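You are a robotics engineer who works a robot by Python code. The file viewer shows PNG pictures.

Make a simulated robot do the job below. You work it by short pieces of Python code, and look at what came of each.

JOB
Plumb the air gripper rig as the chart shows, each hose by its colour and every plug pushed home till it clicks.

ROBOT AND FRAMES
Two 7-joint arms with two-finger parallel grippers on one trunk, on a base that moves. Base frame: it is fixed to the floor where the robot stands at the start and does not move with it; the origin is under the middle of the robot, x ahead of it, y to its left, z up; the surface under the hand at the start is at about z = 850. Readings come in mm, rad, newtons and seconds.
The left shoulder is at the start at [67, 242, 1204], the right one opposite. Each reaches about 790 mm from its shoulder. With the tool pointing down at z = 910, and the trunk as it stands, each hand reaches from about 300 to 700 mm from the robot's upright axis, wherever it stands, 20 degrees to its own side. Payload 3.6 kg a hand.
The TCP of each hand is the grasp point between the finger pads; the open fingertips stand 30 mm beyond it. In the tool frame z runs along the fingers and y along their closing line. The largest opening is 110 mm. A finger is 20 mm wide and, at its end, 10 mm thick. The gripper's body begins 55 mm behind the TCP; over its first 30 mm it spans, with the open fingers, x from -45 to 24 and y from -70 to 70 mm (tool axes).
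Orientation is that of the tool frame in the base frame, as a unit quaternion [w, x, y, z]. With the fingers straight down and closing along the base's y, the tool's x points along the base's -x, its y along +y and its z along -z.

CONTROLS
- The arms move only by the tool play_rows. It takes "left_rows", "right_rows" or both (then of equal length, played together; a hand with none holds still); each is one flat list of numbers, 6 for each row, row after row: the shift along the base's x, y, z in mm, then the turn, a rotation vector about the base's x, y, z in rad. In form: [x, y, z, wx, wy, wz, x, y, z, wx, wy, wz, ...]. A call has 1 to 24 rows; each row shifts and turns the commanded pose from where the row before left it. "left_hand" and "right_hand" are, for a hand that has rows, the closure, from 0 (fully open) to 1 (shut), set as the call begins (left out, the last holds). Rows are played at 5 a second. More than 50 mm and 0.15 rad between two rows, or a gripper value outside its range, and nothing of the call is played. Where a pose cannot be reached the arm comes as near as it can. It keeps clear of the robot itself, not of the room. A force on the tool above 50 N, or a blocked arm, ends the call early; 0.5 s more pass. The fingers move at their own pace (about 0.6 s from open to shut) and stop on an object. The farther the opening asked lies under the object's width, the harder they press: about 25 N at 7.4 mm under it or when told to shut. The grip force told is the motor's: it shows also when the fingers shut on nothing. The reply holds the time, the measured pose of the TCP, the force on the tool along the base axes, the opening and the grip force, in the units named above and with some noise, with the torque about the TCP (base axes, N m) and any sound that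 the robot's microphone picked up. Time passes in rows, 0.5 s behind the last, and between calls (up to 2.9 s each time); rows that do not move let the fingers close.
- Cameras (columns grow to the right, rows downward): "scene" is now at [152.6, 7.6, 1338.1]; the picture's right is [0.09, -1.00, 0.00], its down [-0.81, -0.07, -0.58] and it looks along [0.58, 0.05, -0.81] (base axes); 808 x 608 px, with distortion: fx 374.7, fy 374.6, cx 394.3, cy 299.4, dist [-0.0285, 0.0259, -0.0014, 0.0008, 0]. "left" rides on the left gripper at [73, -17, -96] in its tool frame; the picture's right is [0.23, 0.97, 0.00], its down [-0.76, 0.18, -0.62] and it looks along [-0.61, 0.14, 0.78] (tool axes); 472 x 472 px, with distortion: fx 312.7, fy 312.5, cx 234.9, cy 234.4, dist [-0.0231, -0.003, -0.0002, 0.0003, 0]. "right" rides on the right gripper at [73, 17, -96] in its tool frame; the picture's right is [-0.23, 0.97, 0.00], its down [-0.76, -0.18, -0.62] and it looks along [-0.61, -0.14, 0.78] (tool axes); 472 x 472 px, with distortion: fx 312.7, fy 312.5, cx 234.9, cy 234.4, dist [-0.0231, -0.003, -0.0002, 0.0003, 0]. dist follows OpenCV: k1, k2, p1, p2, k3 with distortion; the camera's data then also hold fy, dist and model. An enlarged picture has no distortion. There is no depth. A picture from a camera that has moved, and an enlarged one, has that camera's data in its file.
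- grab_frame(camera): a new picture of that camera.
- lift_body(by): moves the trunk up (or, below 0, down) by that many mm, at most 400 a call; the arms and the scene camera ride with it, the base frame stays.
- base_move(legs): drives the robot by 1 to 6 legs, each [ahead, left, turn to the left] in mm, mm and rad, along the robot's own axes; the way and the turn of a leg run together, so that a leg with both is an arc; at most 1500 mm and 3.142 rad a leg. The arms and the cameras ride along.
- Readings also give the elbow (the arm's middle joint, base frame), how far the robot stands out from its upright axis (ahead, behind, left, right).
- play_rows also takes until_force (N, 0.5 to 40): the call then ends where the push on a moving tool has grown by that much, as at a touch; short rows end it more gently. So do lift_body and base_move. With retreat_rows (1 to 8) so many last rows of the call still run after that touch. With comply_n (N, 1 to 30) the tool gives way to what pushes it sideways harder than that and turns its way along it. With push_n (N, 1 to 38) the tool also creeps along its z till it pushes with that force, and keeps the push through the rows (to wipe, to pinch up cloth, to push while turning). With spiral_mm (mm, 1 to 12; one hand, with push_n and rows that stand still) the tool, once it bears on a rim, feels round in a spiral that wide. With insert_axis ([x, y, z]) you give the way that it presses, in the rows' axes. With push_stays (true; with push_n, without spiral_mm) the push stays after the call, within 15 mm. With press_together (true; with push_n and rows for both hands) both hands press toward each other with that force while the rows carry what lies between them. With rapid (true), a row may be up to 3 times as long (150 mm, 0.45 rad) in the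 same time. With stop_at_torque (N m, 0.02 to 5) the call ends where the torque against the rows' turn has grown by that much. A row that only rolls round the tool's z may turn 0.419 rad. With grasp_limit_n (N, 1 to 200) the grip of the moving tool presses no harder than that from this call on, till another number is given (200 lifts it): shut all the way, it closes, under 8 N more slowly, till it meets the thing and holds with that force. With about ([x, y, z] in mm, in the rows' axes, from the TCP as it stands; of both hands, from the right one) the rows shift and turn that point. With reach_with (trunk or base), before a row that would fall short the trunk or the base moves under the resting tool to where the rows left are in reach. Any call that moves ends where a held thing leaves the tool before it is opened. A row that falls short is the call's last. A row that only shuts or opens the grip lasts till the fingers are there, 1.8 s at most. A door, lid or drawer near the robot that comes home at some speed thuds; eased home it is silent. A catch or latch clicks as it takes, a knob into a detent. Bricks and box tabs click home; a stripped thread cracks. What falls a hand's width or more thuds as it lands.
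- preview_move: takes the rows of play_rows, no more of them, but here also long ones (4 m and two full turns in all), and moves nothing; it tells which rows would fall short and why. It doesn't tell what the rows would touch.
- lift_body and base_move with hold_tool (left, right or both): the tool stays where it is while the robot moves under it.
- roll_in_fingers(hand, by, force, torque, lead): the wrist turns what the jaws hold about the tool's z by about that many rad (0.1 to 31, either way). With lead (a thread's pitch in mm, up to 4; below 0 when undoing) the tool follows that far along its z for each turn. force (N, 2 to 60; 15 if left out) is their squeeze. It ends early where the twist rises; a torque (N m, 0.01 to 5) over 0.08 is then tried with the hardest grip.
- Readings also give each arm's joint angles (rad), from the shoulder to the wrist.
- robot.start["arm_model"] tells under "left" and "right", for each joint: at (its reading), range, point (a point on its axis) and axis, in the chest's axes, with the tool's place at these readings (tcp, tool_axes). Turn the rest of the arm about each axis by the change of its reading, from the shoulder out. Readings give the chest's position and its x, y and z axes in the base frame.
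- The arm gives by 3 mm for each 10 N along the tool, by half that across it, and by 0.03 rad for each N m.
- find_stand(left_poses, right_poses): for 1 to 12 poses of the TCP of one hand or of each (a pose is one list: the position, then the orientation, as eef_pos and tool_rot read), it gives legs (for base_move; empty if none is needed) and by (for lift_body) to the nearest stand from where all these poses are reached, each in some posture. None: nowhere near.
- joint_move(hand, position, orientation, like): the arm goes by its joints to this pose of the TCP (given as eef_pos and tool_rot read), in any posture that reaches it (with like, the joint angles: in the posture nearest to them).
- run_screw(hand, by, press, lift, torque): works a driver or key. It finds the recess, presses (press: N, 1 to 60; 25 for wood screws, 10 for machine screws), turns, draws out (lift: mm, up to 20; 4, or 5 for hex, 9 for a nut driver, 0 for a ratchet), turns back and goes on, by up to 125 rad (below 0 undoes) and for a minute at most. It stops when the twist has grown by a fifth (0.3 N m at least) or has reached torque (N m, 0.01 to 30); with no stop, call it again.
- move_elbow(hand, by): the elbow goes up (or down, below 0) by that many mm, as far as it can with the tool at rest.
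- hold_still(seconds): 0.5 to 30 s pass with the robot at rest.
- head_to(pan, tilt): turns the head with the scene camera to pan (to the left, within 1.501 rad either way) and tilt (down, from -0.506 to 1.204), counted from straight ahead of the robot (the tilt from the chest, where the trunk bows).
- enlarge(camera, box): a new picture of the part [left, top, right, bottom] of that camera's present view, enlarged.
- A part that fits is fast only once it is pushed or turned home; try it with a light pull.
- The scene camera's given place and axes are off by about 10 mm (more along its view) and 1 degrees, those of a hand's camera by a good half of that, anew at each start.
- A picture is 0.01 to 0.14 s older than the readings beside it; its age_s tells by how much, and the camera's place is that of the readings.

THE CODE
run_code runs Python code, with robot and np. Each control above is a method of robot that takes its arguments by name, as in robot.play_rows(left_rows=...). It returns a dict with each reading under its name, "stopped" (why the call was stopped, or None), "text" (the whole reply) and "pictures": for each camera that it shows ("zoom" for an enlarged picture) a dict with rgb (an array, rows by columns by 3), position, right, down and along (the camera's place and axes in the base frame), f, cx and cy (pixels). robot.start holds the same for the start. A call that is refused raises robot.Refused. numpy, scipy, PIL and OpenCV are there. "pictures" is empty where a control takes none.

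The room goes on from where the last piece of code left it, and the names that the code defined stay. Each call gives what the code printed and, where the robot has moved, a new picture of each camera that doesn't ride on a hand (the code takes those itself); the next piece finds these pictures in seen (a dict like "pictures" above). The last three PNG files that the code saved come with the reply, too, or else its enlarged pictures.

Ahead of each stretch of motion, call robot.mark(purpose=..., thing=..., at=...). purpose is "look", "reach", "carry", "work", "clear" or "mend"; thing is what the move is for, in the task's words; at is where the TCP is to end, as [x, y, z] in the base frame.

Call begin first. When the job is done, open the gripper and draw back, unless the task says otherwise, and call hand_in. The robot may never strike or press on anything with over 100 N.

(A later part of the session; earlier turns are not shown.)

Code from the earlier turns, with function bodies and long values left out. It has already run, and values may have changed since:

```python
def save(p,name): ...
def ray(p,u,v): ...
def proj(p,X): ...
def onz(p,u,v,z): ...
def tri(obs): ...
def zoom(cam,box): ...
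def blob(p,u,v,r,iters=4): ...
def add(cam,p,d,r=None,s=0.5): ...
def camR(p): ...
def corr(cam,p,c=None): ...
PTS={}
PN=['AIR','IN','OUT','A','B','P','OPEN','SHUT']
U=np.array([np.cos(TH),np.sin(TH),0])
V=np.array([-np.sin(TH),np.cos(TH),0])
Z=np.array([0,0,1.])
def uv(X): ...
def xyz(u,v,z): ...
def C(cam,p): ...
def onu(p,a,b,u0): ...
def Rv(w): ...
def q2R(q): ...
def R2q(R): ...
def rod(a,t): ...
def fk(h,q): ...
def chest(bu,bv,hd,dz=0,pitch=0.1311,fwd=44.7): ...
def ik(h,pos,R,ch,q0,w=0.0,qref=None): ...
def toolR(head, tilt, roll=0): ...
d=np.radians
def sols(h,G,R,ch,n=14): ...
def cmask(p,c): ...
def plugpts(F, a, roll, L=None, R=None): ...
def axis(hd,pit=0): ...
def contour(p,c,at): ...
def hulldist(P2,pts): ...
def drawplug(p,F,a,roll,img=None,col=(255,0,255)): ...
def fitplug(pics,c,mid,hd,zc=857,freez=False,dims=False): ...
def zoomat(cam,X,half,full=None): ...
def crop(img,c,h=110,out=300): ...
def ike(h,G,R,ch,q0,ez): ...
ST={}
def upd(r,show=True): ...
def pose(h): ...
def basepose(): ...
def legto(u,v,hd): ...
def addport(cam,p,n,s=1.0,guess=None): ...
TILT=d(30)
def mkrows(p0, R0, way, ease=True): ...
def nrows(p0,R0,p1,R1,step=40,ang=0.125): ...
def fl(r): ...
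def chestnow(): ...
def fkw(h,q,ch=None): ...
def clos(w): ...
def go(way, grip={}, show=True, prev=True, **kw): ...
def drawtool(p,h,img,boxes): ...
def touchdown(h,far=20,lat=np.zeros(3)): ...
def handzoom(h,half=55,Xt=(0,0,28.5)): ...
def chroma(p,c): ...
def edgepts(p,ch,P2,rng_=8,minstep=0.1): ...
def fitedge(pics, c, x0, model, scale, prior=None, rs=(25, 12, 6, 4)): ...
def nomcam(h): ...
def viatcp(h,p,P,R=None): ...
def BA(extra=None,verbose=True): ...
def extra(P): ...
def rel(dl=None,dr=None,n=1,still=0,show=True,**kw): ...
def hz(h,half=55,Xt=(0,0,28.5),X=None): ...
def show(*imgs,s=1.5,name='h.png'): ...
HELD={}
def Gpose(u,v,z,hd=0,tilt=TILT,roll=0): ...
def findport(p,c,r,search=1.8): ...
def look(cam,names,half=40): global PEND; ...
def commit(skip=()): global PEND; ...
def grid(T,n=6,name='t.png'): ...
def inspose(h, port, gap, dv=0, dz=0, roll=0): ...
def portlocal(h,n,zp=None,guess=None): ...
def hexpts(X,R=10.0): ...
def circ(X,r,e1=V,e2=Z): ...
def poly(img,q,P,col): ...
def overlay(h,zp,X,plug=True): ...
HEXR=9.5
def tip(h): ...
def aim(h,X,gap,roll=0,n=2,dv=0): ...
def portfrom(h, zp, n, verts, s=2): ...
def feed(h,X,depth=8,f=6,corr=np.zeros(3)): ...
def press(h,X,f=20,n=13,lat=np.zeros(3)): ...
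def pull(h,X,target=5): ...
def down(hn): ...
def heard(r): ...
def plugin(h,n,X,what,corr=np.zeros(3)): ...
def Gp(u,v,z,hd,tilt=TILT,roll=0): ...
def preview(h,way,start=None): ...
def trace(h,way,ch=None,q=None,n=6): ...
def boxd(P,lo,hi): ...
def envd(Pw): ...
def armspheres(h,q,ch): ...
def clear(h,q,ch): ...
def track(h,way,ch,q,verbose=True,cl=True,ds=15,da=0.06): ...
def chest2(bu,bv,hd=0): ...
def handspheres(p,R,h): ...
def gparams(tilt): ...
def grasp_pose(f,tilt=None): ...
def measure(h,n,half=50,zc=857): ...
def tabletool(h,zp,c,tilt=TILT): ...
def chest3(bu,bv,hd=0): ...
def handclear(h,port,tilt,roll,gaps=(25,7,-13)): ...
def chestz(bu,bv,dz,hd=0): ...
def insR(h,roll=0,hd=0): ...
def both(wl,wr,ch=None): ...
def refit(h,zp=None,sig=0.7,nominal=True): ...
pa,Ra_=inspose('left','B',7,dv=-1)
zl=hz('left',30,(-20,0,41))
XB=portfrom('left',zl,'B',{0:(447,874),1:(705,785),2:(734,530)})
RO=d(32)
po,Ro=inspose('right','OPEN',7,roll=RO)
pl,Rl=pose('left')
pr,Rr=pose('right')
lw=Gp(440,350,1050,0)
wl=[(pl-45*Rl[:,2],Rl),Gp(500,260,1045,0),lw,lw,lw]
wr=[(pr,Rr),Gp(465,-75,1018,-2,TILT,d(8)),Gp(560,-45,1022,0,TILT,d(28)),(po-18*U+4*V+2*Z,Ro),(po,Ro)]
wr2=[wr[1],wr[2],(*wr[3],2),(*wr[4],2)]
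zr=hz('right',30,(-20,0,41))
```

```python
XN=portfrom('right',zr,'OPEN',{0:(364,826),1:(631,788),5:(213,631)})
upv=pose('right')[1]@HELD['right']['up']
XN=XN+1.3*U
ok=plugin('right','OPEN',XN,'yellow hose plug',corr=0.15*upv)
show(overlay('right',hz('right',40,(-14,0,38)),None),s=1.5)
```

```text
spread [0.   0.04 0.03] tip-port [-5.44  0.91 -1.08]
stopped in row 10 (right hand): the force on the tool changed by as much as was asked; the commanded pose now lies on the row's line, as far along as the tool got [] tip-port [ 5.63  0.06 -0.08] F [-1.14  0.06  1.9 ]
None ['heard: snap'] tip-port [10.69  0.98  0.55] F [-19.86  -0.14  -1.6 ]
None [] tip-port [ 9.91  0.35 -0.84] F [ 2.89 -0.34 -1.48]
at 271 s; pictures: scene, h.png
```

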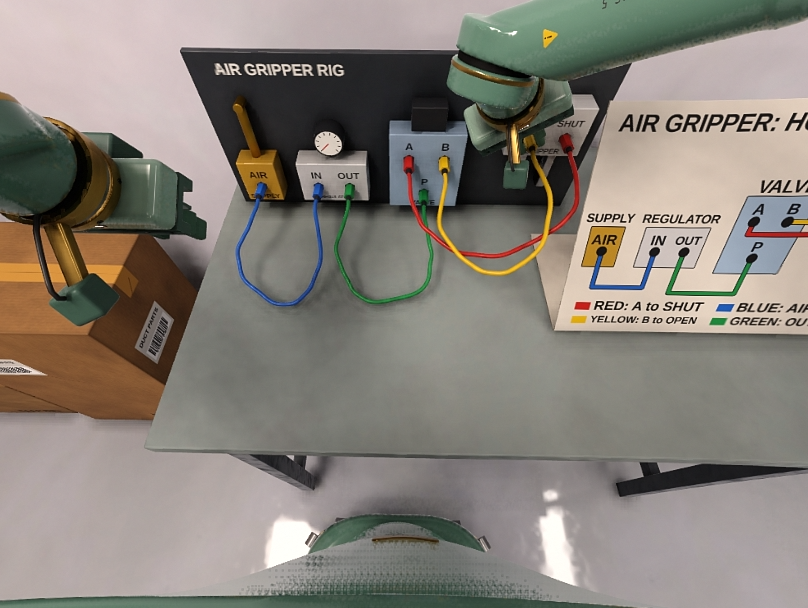

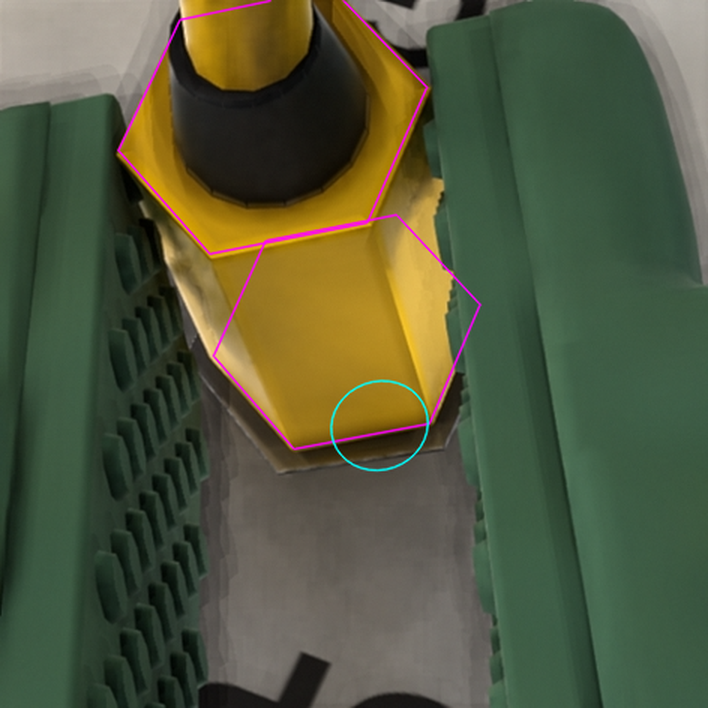

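```python
pr,Rr=pose('right');p45=pr-45*Rr[:,2]
wr=[Gp(520,-30,1055,0,TILT,d(20)),Gp(400,-150,1050,-15,d(20))]
track('right',[(p45,Rr)]+wr,chestnow(),ST['right_joint angles'])
robot.mark(purpose='clear',thing='yellow hose plug in OPEN',at=list(wr[-1][0]))
go({'right':[(pr,Rr,1),(p45,Rr,2),wr[0]]},{'right':clos(28)},show=False)
ZF=[]
for n in ('OPEN','SHUT'): ZF.append(hz('right',40,X=PTS[n]-8*U))
show(*ZF,s=1.2,name='g.png')
pl,Rl=pose('left')
r=go({'right':[wr[1]],'left':[(pl,Rl)]},{'right':0.0,'left':0.0})
S16=robot.grab_frame(camera='scene')['pictures']['scene']
save(zoom('scene',[225,130,385,250]),'a.png');save(zoom('scene',[385,90,605,255]),'b.png')
```

```text
right [ 2.11  0.17 -2.24  1.53 -2.27  1.61 -2.42] err 0.0 elb [ 367. -159. 1337.] wr [ 512.   56. 1208.] (41, 'hand') (30, 'hand') (260, 'hand')
right [ 2.21  0.36 -2.12  2.   -2.31  1.65 -2.11] err 0.0 elb [ 344. -216. 1361.] wr [ 411.   35. 1233.] (53, 'hand') (66, 'hand') (289, 'hand')
right [ 2.33  1.08 -2.14  2.47 -2.23  1.62 -2.  ] err 0.0 elb [ 221. -394. 1312.] wr [ 328. -131. 1255.] (77, 'hand') (158, 'hand') (385, 'hand')
time_s: 275.4
left_ft_force: [-0.1, 0.5, -0.1]
left_torque: [-0.03, 0.02, 0.03]
left_grip_width: 109.8
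left_finger_force: 0.2
left_joint angles: [2.19, 1.066, -2.1, 2.457, -2.431, 1.48, -2.108]
right_ft_force: [-0.8, 0.5, 0.6]
right_torque: [-0.01, 0.01, 0.0]
right_grip_width: 110.0
right_finger_force: 0.1
right_joint angles: [2.302, 1.073, -2.157, 2.466, -2.25, 1.602, -1.984]
left joints allow a turn about the tool's z of: [1.047, -5.585]
right joints allow a turn about the tool's z of: [5.585, -1.222]
robot x, y, heading: [-19.7, 110.4, 0.321]
stands out: [435.0, 295.0, 572.0, 574.0]
left tcp uv [ 425.65  350.67 1074.9 ] elbow [ 235.  614. 1304.]
right tcp uv [ 391.96 -147.25 1076.7 ] elbow [ 221. -393. 1320.]
at 275 s; pictures: scene, g.png, a.png, b.png
```

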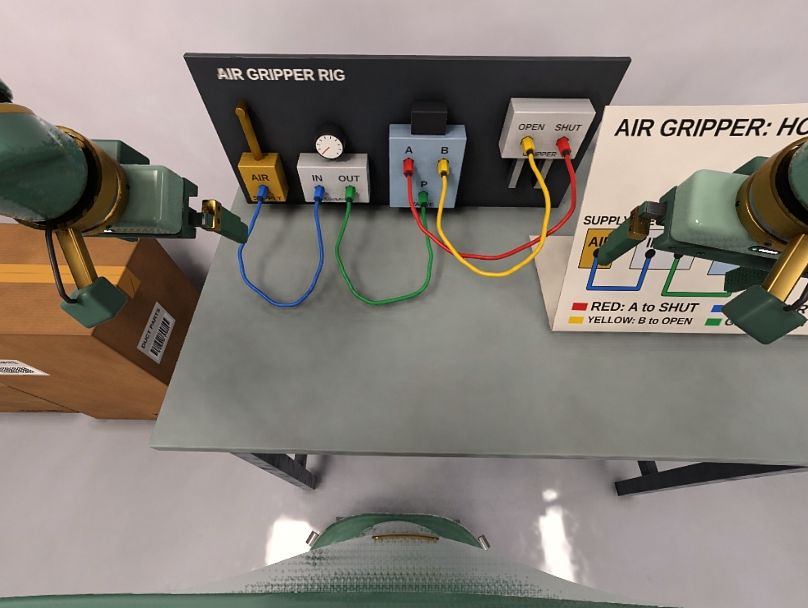

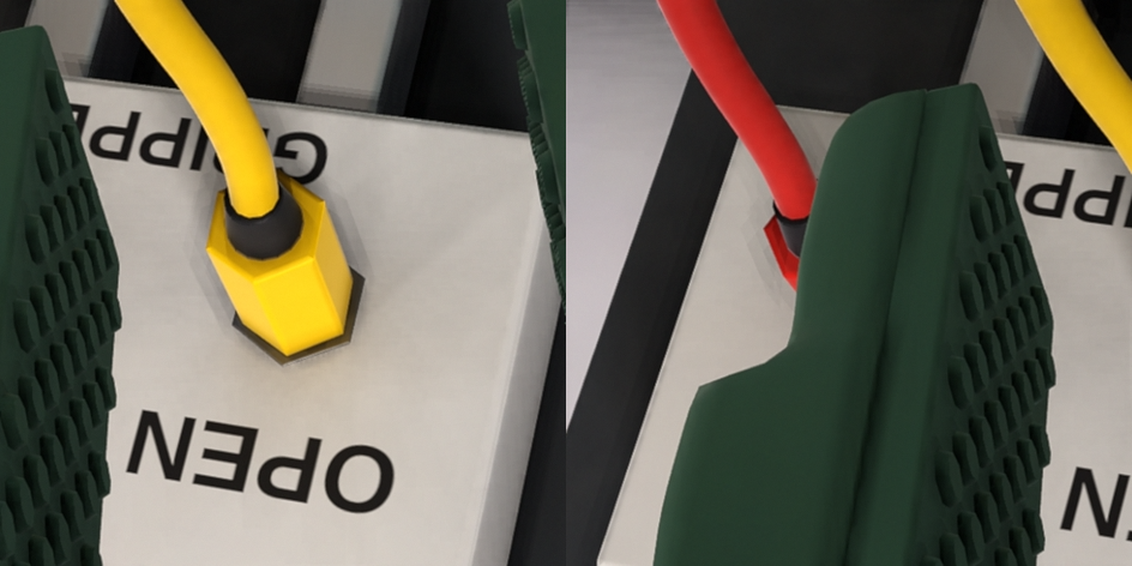

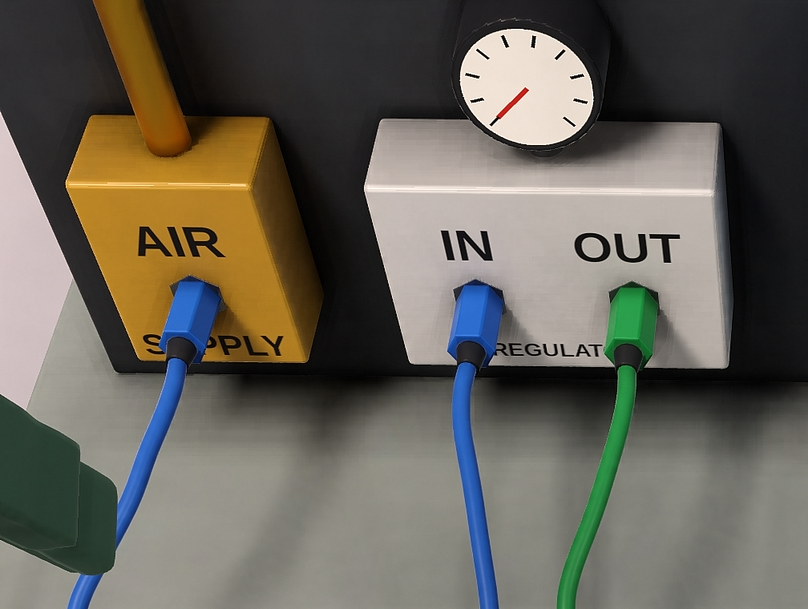

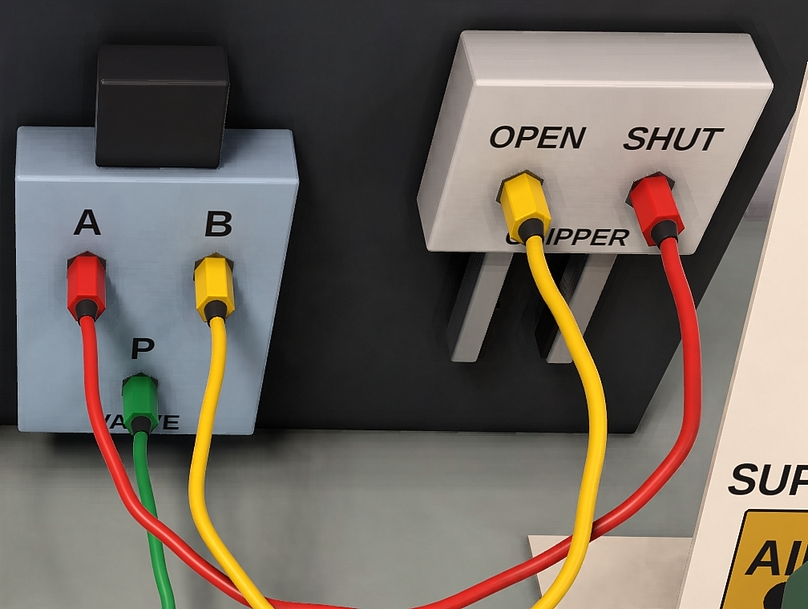

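```python
s16=C('scene',S16);T=[]
for n,c in zip(PN,'bbgrygyr'):
    q=C('scene',zoomat('scene',PTS[n]-12*U,30,S16));best=None
    for r0 in(0,0.26,0.52,0.78):
        x,m,k=fitedge([q],c,[0,0,r0],lambda x:plugpts(PTS[n]-x[0]*U+x[1]*V,U,x[2],None,7.85),[1,1,.1],rs=(14,8,5))
        if best is None or m<best[1]: best=(x,m,k)
    print(n,'gap %.1f mm'%best[0][0],'fit',round(best[1],2))
    T.append(crop(drawplug(q,PTS[n]-best[0][0]*U+best[0][1]*V,U,best[0][2]),(404,304),150,300))
grid(T,4)
print('chart corner now',uv(onz(s16,554,331,851)),'at start',uv(PTS['cBL']))
```

```text
AIR gap -1.9 mm fit 0.24
IN gap -1.2 mm fit 0.27
OUT gap 0.5 mm fit 0.19
A gap -0.8 mm fit 0.18
B gap -0.9 mm fit 0.52
P gap 0.2 mm fit 0.24
OPEN gap -1.2 mm fit 0.32
SHUT gap 0.6 mm fit 0.33
chart corner now [ 432.29 -116.44  851.  ] at start [ 432.88 -111.96  851.05]
at 275 s; pictures: t.png
```

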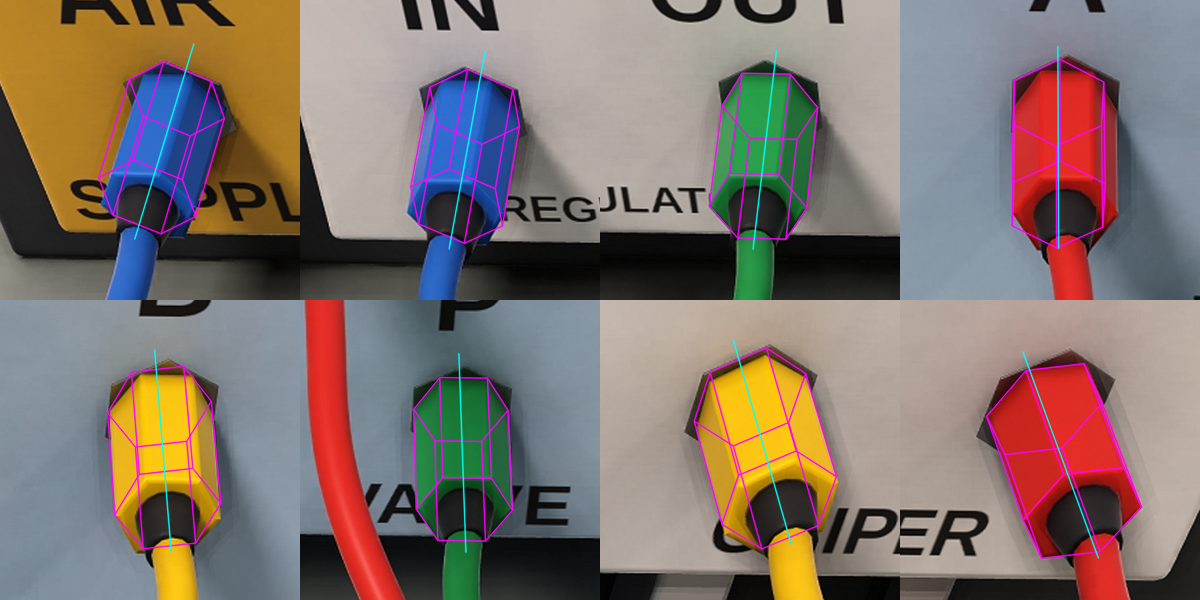

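Request:
hand_in()

```text
Handed in.
```

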